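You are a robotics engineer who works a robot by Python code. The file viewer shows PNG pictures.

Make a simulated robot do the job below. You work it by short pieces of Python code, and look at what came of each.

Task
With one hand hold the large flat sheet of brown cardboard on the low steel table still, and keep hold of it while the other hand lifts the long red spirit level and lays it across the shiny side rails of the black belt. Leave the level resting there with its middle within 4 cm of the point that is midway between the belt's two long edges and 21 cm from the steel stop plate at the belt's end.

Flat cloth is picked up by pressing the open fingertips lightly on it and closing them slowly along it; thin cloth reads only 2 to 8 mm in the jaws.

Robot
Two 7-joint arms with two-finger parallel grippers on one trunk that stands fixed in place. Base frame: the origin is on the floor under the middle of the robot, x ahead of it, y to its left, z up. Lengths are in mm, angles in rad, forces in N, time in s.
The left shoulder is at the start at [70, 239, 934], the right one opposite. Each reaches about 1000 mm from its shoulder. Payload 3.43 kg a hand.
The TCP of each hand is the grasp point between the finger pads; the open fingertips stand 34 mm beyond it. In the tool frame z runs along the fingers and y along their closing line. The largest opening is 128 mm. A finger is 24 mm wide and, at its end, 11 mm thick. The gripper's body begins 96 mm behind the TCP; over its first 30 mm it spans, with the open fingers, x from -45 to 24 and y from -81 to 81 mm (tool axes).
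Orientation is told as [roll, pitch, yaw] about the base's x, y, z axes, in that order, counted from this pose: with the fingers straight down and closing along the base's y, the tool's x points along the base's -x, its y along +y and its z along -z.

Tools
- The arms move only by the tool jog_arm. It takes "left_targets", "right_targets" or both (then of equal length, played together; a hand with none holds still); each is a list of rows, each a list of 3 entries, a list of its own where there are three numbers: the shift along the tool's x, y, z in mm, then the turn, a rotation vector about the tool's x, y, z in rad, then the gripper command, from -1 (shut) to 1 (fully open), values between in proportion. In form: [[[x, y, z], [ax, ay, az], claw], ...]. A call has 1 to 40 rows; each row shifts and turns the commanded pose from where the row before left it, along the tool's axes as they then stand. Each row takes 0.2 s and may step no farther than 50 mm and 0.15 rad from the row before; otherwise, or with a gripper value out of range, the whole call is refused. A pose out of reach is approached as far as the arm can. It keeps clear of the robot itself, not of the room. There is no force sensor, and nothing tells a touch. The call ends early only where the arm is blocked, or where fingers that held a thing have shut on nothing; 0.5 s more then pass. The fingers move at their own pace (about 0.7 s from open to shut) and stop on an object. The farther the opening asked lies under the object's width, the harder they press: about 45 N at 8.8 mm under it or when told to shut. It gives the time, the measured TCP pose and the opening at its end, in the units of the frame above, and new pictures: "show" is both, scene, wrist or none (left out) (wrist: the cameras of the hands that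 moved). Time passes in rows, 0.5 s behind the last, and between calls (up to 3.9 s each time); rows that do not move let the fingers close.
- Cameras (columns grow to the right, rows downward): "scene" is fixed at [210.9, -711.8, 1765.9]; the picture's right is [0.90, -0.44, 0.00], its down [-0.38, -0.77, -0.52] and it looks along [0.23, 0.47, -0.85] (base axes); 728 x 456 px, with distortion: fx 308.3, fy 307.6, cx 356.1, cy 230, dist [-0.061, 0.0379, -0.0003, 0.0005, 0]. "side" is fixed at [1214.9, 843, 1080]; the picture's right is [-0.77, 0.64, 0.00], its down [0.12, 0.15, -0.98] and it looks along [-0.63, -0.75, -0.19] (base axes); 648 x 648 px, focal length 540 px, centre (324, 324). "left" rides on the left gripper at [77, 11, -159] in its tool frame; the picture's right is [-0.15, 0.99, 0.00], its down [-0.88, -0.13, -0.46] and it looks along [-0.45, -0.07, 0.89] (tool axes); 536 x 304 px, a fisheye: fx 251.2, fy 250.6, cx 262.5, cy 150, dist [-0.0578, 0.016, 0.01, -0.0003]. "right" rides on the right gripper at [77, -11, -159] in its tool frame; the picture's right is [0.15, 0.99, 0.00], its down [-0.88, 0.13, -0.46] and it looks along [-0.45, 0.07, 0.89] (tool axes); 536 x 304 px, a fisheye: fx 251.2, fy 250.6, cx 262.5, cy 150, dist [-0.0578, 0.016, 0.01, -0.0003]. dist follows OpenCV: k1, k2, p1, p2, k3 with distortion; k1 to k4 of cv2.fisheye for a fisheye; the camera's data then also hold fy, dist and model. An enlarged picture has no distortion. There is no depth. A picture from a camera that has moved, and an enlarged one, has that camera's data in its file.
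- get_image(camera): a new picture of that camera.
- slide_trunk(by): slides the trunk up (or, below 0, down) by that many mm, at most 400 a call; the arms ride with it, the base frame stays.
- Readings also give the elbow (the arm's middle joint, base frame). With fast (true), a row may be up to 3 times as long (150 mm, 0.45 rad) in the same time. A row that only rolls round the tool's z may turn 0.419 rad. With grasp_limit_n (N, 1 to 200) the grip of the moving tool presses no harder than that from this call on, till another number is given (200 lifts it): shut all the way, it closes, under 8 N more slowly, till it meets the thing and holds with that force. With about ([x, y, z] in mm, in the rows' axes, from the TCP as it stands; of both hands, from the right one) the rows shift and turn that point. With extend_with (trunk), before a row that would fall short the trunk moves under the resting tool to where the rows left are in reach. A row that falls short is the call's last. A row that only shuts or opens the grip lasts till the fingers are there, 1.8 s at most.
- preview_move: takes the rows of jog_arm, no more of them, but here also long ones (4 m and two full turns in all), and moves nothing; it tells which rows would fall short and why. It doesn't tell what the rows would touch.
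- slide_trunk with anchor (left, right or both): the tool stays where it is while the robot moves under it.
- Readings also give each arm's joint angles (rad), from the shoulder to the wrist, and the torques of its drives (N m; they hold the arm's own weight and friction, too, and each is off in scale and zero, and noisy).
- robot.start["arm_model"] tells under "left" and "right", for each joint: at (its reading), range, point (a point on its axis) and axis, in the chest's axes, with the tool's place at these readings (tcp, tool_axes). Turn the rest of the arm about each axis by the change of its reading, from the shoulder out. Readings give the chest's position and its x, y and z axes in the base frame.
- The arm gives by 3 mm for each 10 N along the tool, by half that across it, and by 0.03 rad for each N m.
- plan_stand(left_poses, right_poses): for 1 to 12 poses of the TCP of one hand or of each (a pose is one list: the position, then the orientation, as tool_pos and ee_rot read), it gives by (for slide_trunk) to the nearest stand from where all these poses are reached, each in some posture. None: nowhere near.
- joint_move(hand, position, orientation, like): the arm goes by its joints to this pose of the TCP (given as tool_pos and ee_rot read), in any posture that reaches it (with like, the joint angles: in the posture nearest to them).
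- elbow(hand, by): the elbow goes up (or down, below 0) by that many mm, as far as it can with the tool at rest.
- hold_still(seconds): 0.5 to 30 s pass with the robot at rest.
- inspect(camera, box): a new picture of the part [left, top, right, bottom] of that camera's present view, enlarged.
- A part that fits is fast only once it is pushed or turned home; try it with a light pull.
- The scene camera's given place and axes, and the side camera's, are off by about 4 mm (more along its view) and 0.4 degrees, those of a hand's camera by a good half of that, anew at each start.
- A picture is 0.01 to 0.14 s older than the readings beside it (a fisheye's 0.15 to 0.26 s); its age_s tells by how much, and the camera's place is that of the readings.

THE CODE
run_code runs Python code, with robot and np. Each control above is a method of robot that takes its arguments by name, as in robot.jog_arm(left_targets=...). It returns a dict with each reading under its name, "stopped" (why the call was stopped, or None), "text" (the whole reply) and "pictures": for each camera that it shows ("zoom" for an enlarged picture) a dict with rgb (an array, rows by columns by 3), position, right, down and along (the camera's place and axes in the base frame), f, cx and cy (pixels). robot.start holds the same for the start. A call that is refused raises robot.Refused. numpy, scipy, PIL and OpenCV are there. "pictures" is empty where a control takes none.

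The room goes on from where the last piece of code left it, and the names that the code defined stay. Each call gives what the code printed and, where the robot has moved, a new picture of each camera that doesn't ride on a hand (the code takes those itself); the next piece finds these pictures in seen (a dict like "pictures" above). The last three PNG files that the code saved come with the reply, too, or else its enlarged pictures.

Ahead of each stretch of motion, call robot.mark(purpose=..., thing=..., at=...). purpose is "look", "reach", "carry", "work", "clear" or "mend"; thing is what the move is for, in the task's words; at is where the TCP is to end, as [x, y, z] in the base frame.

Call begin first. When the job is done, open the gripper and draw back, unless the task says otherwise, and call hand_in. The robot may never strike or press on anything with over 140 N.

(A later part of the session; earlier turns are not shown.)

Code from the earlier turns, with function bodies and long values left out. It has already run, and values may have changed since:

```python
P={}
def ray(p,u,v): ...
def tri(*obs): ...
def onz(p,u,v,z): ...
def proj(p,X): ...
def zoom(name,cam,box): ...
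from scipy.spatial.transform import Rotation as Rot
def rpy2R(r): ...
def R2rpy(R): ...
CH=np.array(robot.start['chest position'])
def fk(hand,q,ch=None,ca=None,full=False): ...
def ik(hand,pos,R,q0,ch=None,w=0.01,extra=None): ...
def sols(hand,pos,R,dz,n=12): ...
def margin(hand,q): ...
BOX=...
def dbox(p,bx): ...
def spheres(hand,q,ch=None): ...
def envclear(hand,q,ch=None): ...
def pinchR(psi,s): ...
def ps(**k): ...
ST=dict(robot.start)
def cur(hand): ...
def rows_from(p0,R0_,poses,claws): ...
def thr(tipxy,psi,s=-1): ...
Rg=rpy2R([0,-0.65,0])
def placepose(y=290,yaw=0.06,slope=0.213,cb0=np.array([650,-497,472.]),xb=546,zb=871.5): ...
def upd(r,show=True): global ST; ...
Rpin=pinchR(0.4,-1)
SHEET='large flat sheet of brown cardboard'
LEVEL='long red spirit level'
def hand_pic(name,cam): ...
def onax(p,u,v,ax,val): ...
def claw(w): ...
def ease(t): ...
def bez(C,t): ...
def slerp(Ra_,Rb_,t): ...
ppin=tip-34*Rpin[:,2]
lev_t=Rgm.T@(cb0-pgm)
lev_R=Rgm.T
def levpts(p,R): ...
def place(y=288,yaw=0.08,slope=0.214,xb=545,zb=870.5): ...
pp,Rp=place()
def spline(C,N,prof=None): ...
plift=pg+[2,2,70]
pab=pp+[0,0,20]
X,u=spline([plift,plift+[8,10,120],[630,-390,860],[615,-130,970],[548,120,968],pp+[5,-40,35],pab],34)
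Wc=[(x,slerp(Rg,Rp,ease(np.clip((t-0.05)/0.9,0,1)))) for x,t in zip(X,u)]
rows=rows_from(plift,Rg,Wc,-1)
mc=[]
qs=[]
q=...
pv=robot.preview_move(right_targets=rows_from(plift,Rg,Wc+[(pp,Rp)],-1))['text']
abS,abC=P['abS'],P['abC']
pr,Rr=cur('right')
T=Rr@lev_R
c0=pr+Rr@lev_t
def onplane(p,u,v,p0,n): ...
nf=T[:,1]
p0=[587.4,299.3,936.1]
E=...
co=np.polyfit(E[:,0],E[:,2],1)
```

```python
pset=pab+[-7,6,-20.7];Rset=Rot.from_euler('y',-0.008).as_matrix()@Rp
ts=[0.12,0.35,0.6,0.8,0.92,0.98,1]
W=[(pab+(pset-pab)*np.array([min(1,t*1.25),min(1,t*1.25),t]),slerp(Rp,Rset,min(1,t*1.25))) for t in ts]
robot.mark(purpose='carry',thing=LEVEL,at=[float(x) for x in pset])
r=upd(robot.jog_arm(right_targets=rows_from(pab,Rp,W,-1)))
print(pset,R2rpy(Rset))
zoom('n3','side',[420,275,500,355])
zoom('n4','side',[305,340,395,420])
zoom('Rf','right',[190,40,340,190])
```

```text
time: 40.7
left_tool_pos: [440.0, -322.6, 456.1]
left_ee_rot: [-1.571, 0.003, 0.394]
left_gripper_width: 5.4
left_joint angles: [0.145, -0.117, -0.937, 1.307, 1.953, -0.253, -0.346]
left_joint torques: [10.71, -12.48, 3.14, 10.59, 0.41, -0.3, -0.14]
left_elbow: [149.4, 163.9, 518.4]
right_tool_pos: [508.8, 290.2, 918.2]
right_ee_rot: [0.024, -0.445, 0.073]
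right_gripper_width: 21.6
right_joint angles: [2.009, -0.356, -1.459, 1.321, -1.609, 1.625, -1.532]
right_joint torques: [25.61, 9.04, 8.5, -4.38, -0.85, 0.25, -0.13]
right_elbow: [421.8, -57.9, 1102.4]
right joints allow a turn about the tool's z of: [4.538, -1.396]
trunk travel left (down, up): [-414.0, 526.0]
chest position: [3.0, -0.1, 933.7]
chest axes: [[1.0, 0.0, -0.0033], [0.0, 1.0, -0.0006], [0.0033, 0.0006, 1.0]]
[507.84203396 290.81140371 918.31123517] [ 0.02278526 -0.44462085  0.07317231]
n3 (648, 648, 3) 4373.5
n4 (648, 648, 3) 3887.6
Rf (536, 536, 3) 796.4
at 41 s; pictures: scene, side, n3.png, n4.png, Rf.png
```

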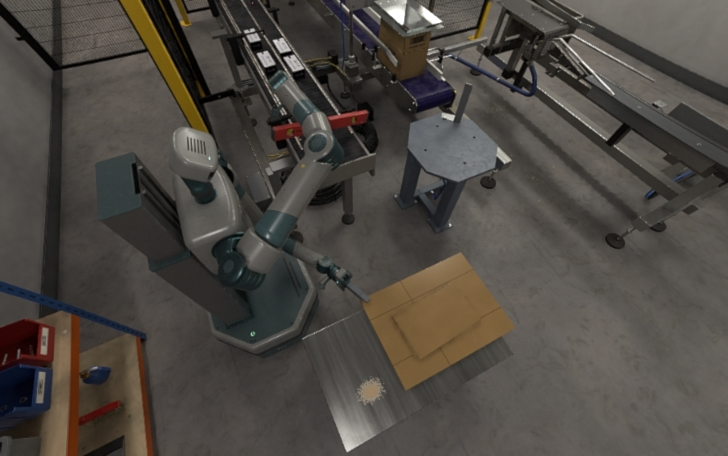

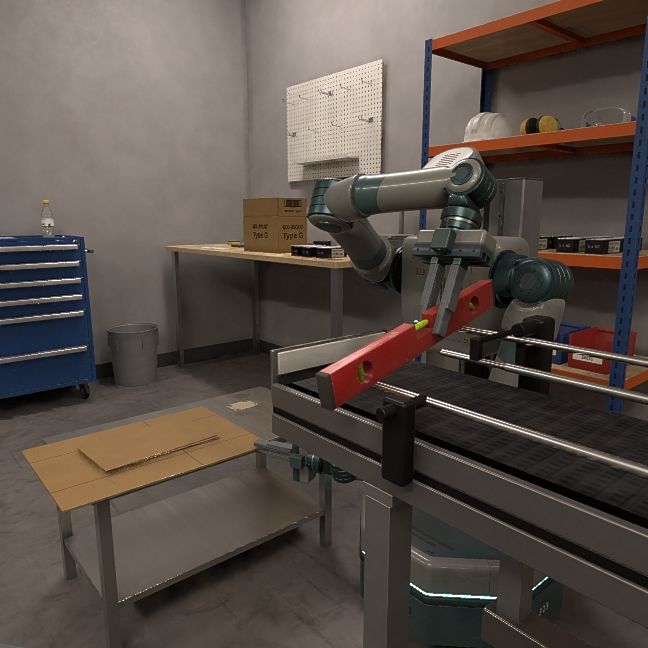

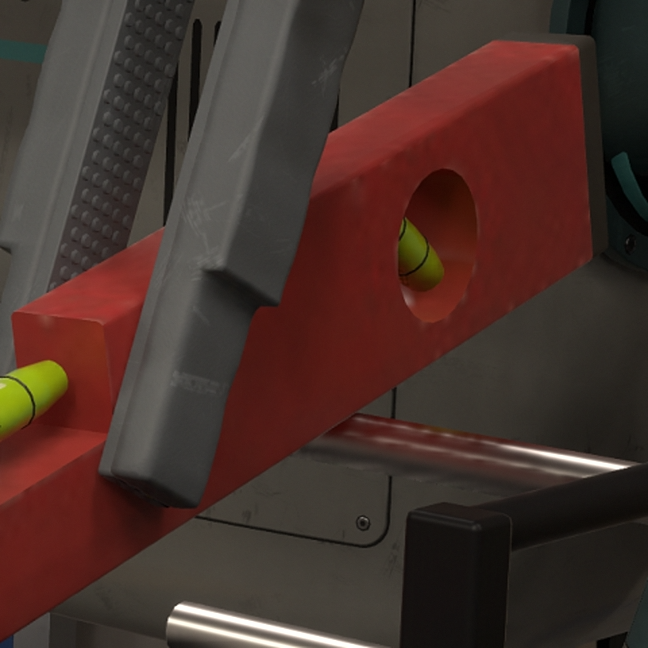

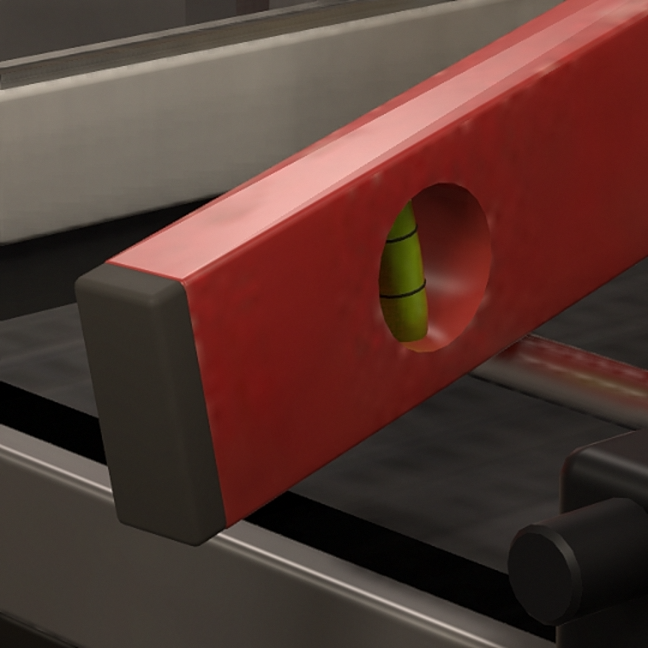

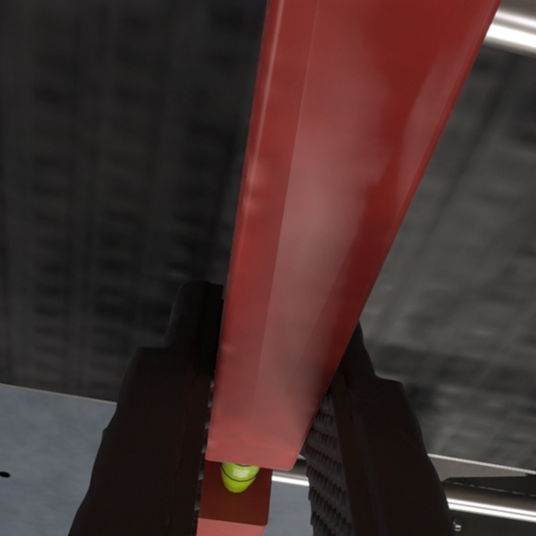

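```python
def redc(pic):
    im=pic['rgb'].astype(float)[265:420,290:505];mk=(im[...,0]>70)&(im[...,0]>2.0*im[...,1])&(im[...,0]>2.0*im[...,2])
    yy,xx=np.nonzero(mk);return np.array([np.percentile(xx,1),np.percentile(yy,99)])
b0=redc(robot.get_image(camera='side')['pictures']['side'])
pclear=pset+[-15,-130,130]
robot.mark(purpose='clear',thing=LEVEL,at=[float(x) for x in pclear])
Z=[0,0,0]
r=upd(robot.jog_arm(right_targets=[[Z,Z,claw(25)],[Z,Z,claw(50)]]))
b1=redc(robot.get_image(camera='side')['pictures']['side']);print(b0,b1)
if np.linalg.norm(b1-b0)>5:
    robot.mark(purpose='mend',thing=LEVEL,at=[float(x) for x in pset])
    r=upd(robot.jog_arm(right_targets=[[Z,Z,-1]]))
zoom('n5','side',[420,275,500,355])
zoom('n6','side',[305,340,395,420])
zoom('Rg','right',[190,40,340,190])
```

```text
time: 41.5
left_tool_pos: [440.0, -322.7, 456.1]
left_ee_rot: [-1.571, 0.003, 0.394]
left_gripper_width: 5.4
left_joint angles: [0.143, -0.117, -0.937, 1.307, 1.953, -0.255, -0.347]
left_joint torques: [11.16, -12.55, 3.13, 10.61, 0.4, -0.35, -0.01]
left_elbow: [149.4, 163.9, 518.4]
right_tool_pos: [507.5, 289.6, 918.2]
right_ee_rot: [0.02, -0.442, 0.075]
right_gripper_width: 49.6
right_joint angles: [2.007, -0.356, -1.461, 1.321, -1.609, 1.625, -1.534]
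right_joint torques: [23.64, 9.75, 7.52, -3.81, -0.54, 0.15, -0.06]
right_elbow: [422.7, -60.4, 1103.3]
right joints allow a turn about the tool's z of: [4.538, -1.396]
trunk travel left (down, up): [-414.0, 526.0]
chest position: [2.8, -0.2, 933.7]
chest axes: [[1.0, 0.0, -0.003], [0.0, 1.0, -0.0005], [0.003, 0.0005, 1.0]]
[ 44. 135.] [ 44. 136.]
n5 (648, 648, 3) 4373.5
n6 (648, 648, 3) 3887.6
Rg (536, 536, 3) 796.4
at 42 s; pictures: scene, side, n5.png, n6.png, Rg.png
```

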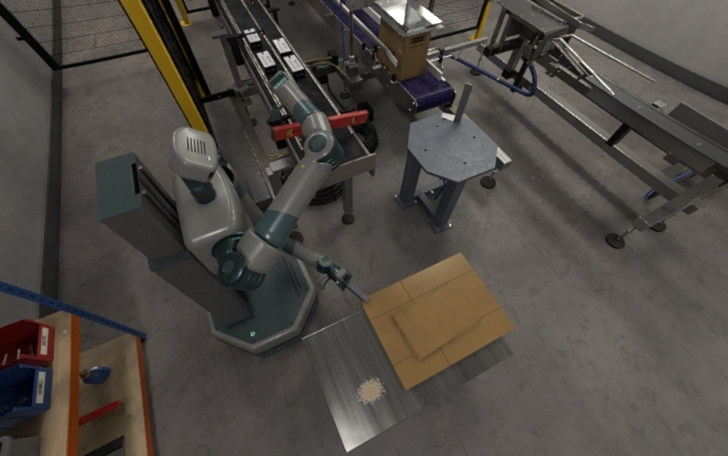

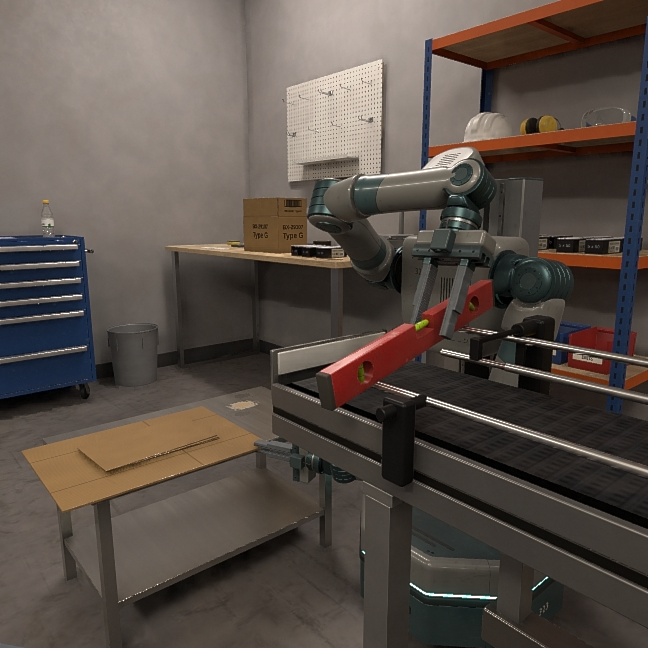

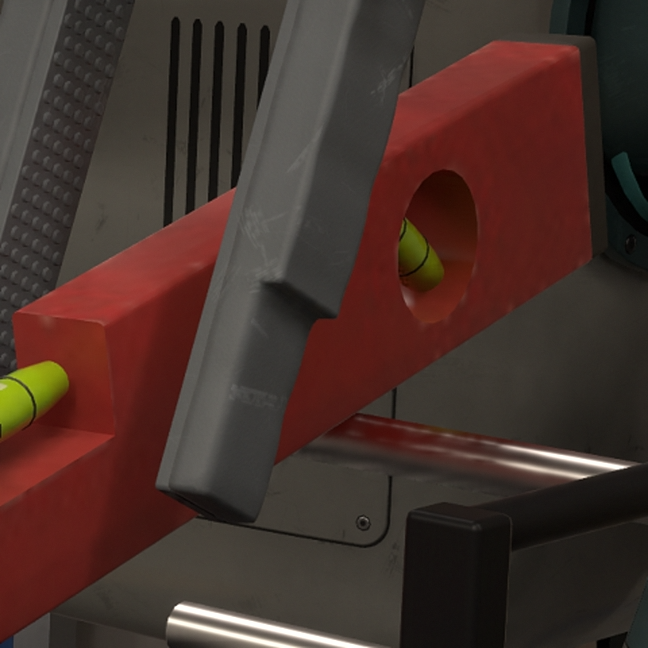

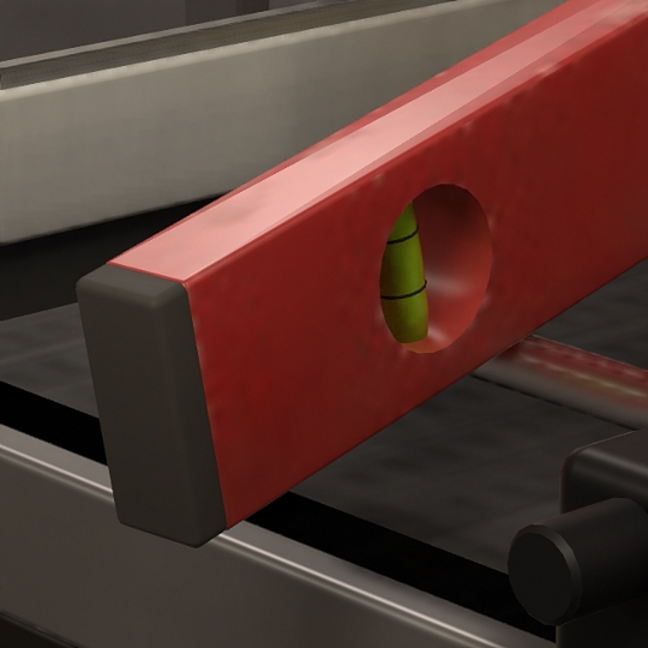

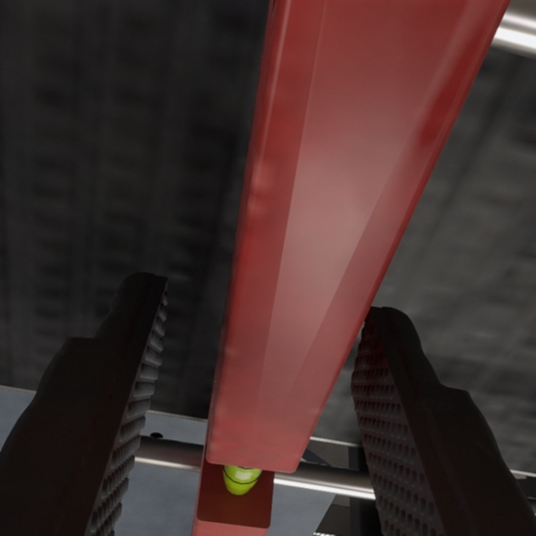

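```python
pclear=pset+[-10,-170,115]
N=13
X,u=spline([pset,pset+[-14,-3,60],pset+[-22,-14,108],pclear],N,prof=np.sin(np.pi*(np.arange(N)+0.5)/N))
Rcl=rpy2R([0.15,-0.55,0.07])
W=[(x,slerp(Rset,Rcl,t)) for x,t in zip(X,u)]
ws=[70,90,110]+[128]*(N-3)
T=Rset@lev_R;c0=pset+Rset@lev_t
for (x,R),w_ in zip(W,[50,50]+ws):
    F=np.array([[fx,sy*(w_/2+th),fz] for fx in (-12,12) for sy in (-1,1) for th in (0,12) for fz in np.linspace(-90,34,15)])
    loc=((x+F@R.T)-c0)@T
    print((x-pset).round(0),round(dbox(loc,([-225,-11,0],[225,11,52])).min()),end='; ')
rows=rows_from(pset,Rset,W,[claw(x) for x in ws])
pv=robot.preview_move(right_targets=rows)['text'];print(pv)
```

```text
[-1. -0.  3.] 14; [-3. -1. 13.] 14; [-6. -3. 29.] 22; [-10.  -8.  49.] 29; [-14. -21.  70.] 35; [-16. -42.  88.] 44; [-16. -68.  99.] 53; [-15. -95. 107.] 62; [ -14. -119.  111.] 72; [ -12. -140.  113.] 85; [ -11. -157.  114.] 96; [ -10. -167.  115.] 103; [ -10. -170.  115.] 106; every row is in reach
at 42 s; pictures: scene, side
```

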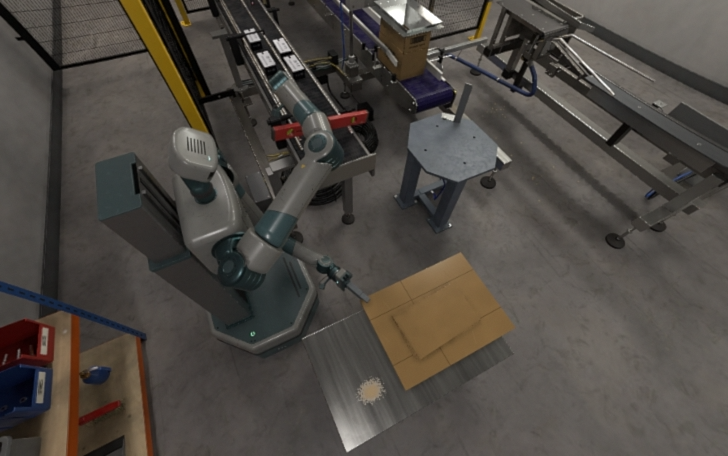

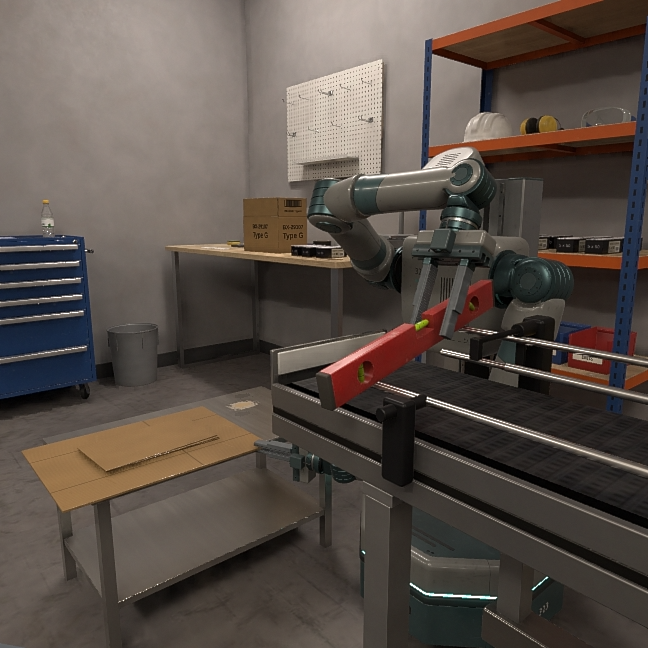

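```python
ws=[64,78,92,106,120]+[128]*(N-5)
robot.mark(purpose='clear',thing=LEVEL,at=[float(x) for x in pclear])
r=upd(robot.jog_arm(right_targets=rows_from(pset,Rset,W,[claw(x) for x in ws])))
zoom('fS','side',[290,260,530,430])
zoom('fC','scene',[265,80,385,190])
zoom('fR','right',[230,0,470,215])
```

```text
time: 45.2
left_tool_pos: [439.9, -323.0, 456.0]
left_ee_rot: [-1.571, 0.003, 0.394]
left_gripper_width: 5.4
left_joint angles: [0.141, -0.117, -0.935, 1.307, 1.953, -0.255, -0.349]
left_joint torques: [11.19, -12.49, 3.28, 10.49, 0.43, -0.28, -0.06]
left_elbow: [151.6, 165.6, 517.4]
right_tool_pos: [497.9, 120.5, 1031.9]
right_ee_rot: [0.148, -0.544, 0.068]
right_gripper_width: 128.2
right_joint angles: [2.098, 0.089, -1.283, 1.794, -1.541, 1.674, -1.494]
right_joint torques: [24.41, 4.26, 7.85, -5.6, -0.57, 0.15, -0.06]
right_elbow: [435.4, -246.3, 1157.0]
right joints allow a turn about the tool's z of: [4.538, -1.396]
trunk travel left (down, up): [-414.0, 526.0]
chest position: [2.5, -0.2, 932.7]
chest axes: [[1.0, 0.0, -0.003], [0.0, 1.0, 0.0004], [0.003, -0.0004, 1.0]]
fS (648, 648, 3) 1457.8
fC (453, 728, 3) 1240.9
fR (536, 536, 3) 340.6
at 45 s; pictures: scene, side, fS.png, fC.png, fR.png
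```

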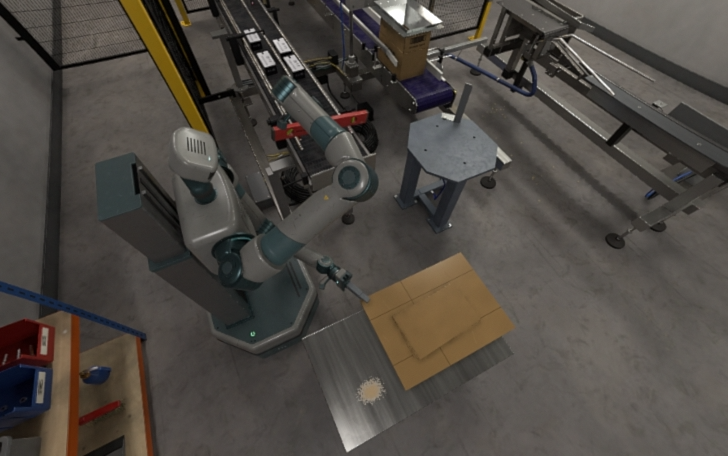

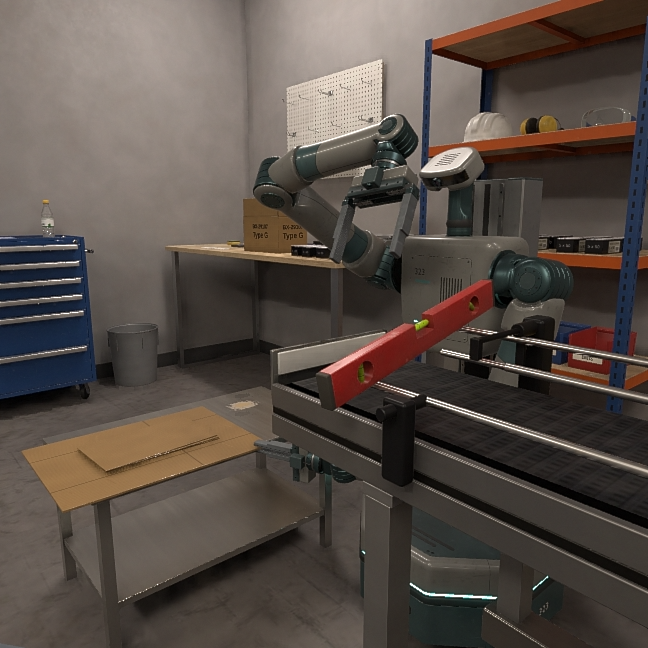

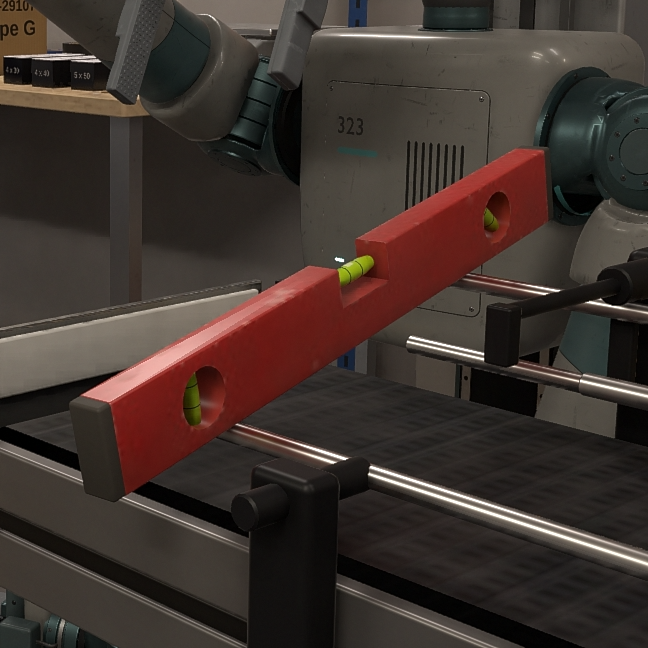

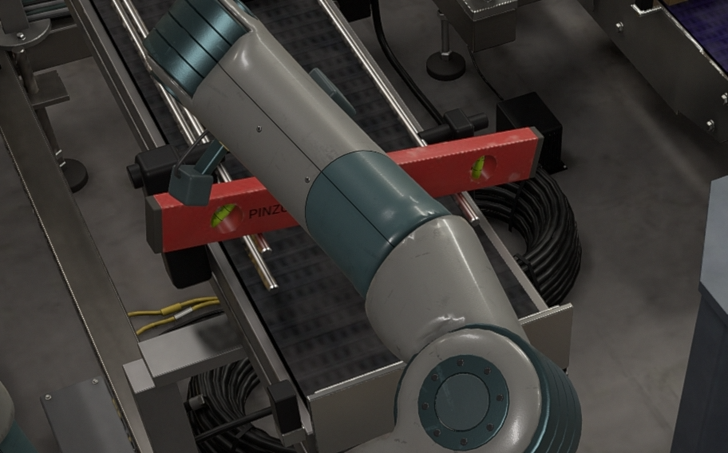

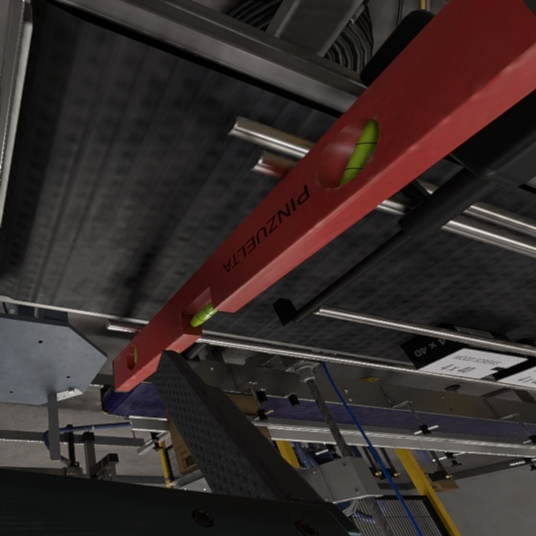

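```python
fS,fC=P['fS'],P['fC']
A=tri((fS,85,493),(fC,534,178));B=tri((fS,550,148),(fC,145,197));print(A,B)
mid=(A[0]+B[0])/2;tgt=np.array([(436.2+669)/2,87+210]);err=np.linalg.norm(mid[:2]-tgt);print('middle',mid,'target',tgt,err)
if err<25:
    pend=ppin+[-42,80,60];N=8
    Cb=[ppin,ppin-55*Rpin[:,2],ppin+[-34,72,15],pend]
    W=[(ppin,Rpin)]*2+[(bez(Cb,t),Rpin) for t in ease(np.arange(1,N+1)/N)]
    q=np.array(ST['left_joint angles'])
    for x,R in W[2:]:
        q,er=ik('left',x,R,q,CH,w=1);print(envclear('left',q),end=' ')
    rows=rows_from(ppin,Rpin,W,[claw(x) for x in [20,40,65,90,110]+[128]*(N-3)])
    pv=robot.preview_move(left_targets=rows)['text'];print(pv)
    if pv.startswith('every') and envclear('left',q)[1]>25:
        robot.mark(purpose='clear',thing=SHEET,at=[float(x) for x in pend])
        r=upd(robot.jog_arm(left_targets=rows))
        zoom('e1','scene',[340,230,540,410])
        zoom('e2','side',[305,340,395,420])
        zoom('e3','side',[10,370,290,540])
```

```text
(array([765.6, 301.6, 824.1]), [0.1, 0.1]) (array([338.4, 285.1, 967.7]), [1.1, 1.1])
middle [552.   293.35 895.9 ] target [552.6 297. ] 3.698986347636317
('leg', 123) ('leg', 111) ('leg', 94) ('leg', 72) ('leg', 41) ('leg', 8) ('leg', -15) ('leg', -24) every row is in reach
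at 45 s; pictures: scene, side
```

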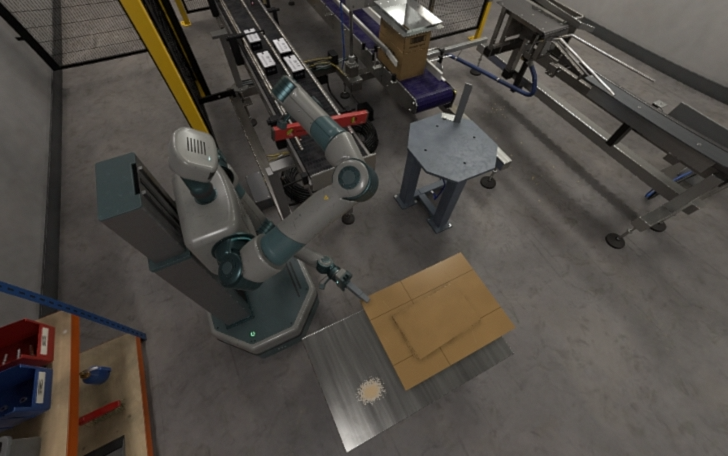

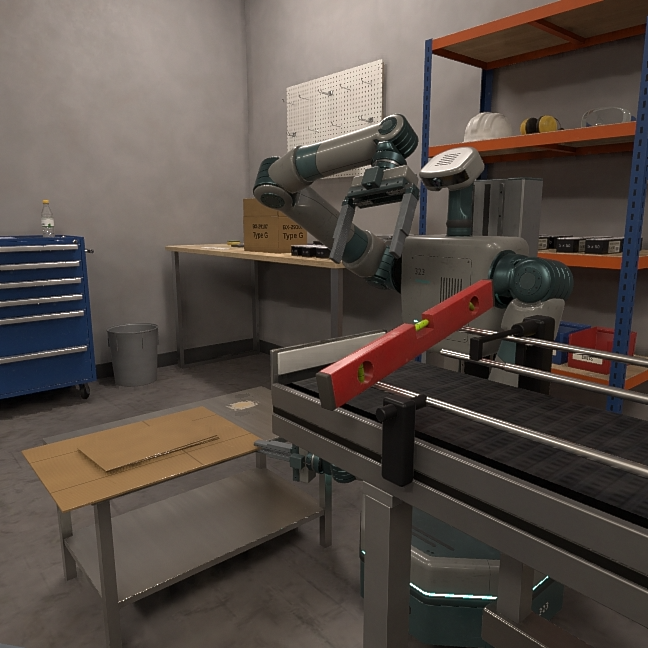

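```python
for off,dpsi in (([-90,55,0],0),([-110,60,0],0),([-110,60,0],-0.15),([-100,60,25],-0.15),([-100,70,-20],-0.15)):
    pend=ppin+off;Re_=pinchR(0.4+dpsi,-1)
    Cb=[ppin,ppin-45*Rpin[:,2],pend]
    W=[(bez(Cb,t),slerp(Rpin,Re_,t)) for t in ease(np.arange(1,9)/8)]
    q=np.array(ST['left_joint angles']);cl=[]
    for x,R in W:
        q,er=ik('left',x,R,q,CH,w=1);cl.append(envclear('left',q)[1])
    print(off,dpsi,cl,q.round(2),fk('left',q,full=True)[2][3].round(0))
```

```text
[-90, 55, 0] 0 [122, 120, 113, 109, 111, 117, 124, 127] [-0.    0.06 -1.04  1.58  1.91 -0.14 -0.31] [ 85. 238. 504.]
[-110, 60, 0] 0 [122, 120, 113, 110, 114, 123, 134, 139] [-0.04  0.08 -1.04  1.62  1.9  -0.13 -0.32] [ 69. 245. 504.]
[-110, 60, 0] -0.15 [122, 114, 101, 90, 85, 85, 88, 90] [ 0.07  0.12 -1.11  1.6   1.91 -0.23 -0.23] [115. 263. 507.]
[-100, 60, 25] -0.15 [122, 113, 97, 81, 65, 52, 41, 37] [ 0.2   0.17 -1.25  1.66  1.91 -0.08 -0.1 ] [164. 283. 516.]
[-100, 70, -20] -0.15 [123, 114, 102, 94, 93, 97, 104, 106] [ 0.03  0.1  -1.01  1.53  1.96 -0.34 -0.33] [100. 255. 505.]
at 45 s; pictures: none, as the robot has not moved
```

```python
pend=ppin+[-115,70,0];N=8
Cb=[ppin,ppin-50*Rpin[:,2],pend]
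W=[(ppin,Rpin)]*2+[(bez(Cb,t),Rpin) for t in ease(np.arange(1,N+1)/N)]
rows=rows_from(ppin,Rpin,W,[claw(x) for x in [20,40,65,90,110]+[128]*(N-3)])
pv=robot.preview_move(left_targets=rows)['text'];print(pv)
if pv.startswith('every'):
    robot.mark(purpose='clear',thing=SHEET,at=[float(x) for x in pend])
    r=upd(robot.jog_arm(left_targets=rows))
    zoom('e1','scene',[340,230,540,410])
    zoom('e2','side',[305,340,395,420])
    zoom('e3','side',[10,370,290,540])
```

```text
every row is in reach
time: 49.1
left_tool_pos: [324.2, -252.9, 455.6]
left_ee_rot: [-1.574, 0.0, 0.396]
left_gripper_width: 128.0
left_joint angles: [-0.066, 0.093, -1.021, 1.635, 1.892, -0.159, -0.337]
left_joint torques: [4.99, -6.66, 2.29, 10.3, 0.15, -0.36, -0.07]
left_elbow: [60.8, 248.7, 503.6]
right_tool_pos: [498.2, 121.8, 1031.4]
right_ee_rot: [0.146, -0.544, 0.068]
right_gripper_width: 128.2
right_joint angles: [2.098, 0.087, -1.283, 1.792, -1.543, 1.672, -1.494]
right_joint torques: [24.17, 5.35, 7.5, -5.25, -0.65, 0.12, -0.08]
right_elbow: [439.0, -245.0, 1155.1]
left joints allow a turn about the tool's z of: [2.793, -4.189]
trunk travel left (down, up): [-414.0, 526.0]
chest position: [2.0, 0.2, 932.3]
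chest axes: [[1.0, 0.0, -0.0025], [0.0, 1.0, 0.0], [0.0025, 0.0, 1.0]]
e1 (453, 728, 3) 755.8
e2 (648, 648, 3) 3887.6
e3 (648, 648, 3) 1249.6
at 49 s; pictures: scene, side, e1.png, e2.png, e3.png
```

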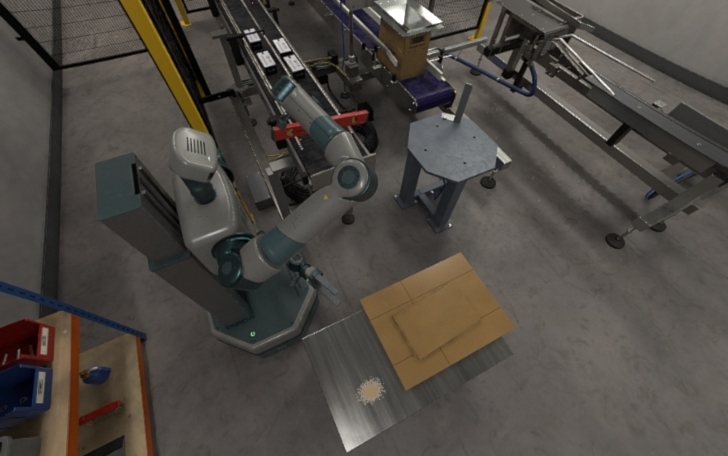

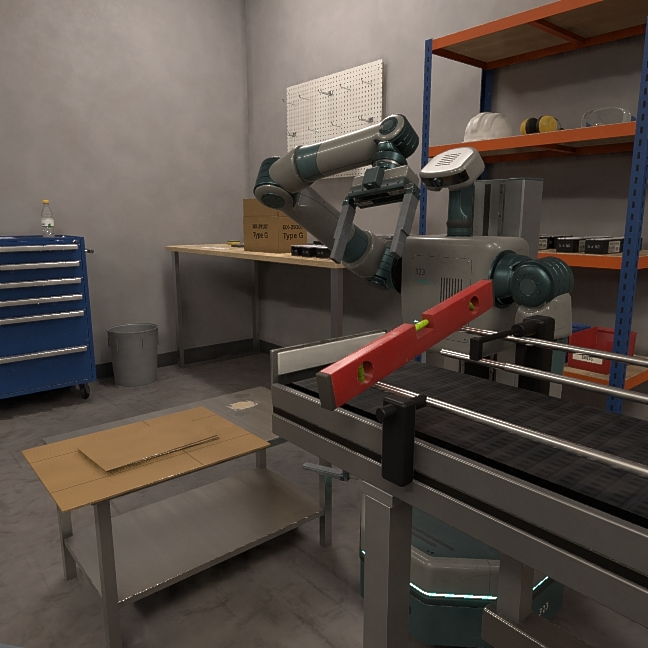

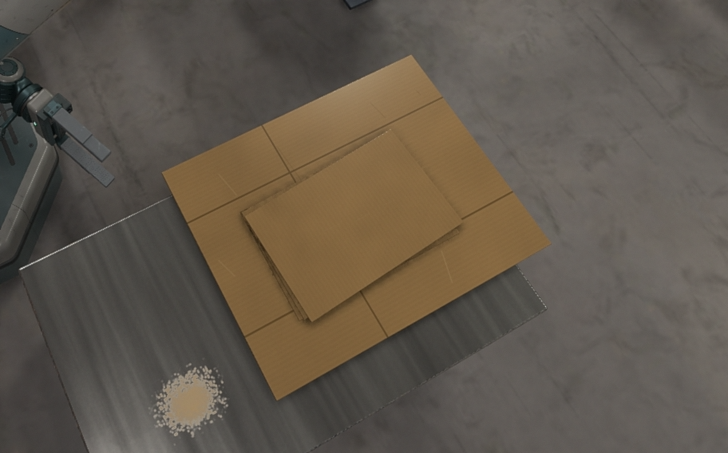

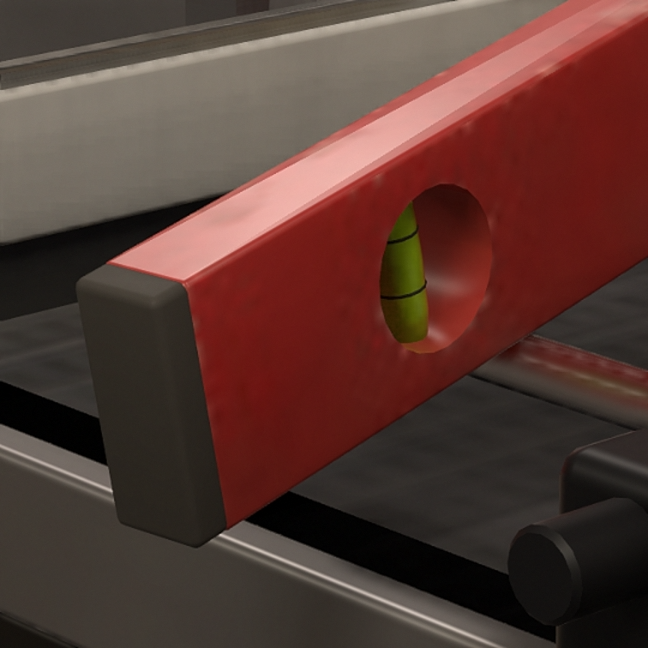

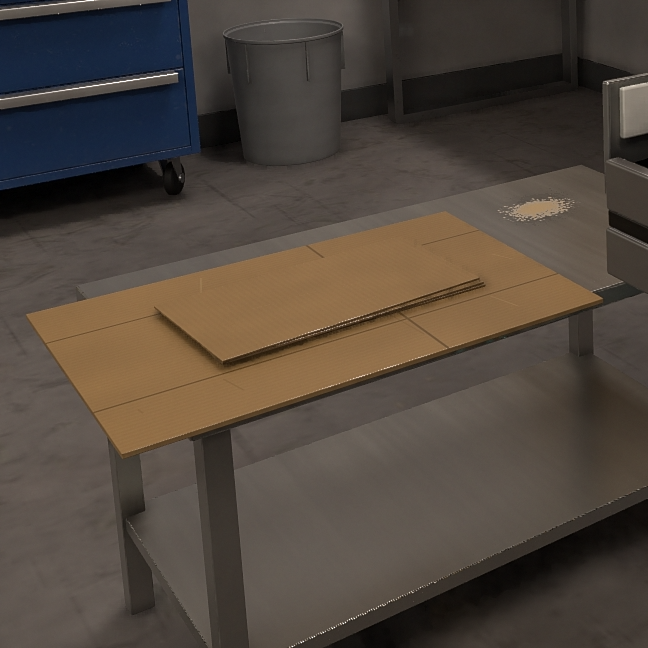

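Request:
hand_in()

```text
Handed in.
```

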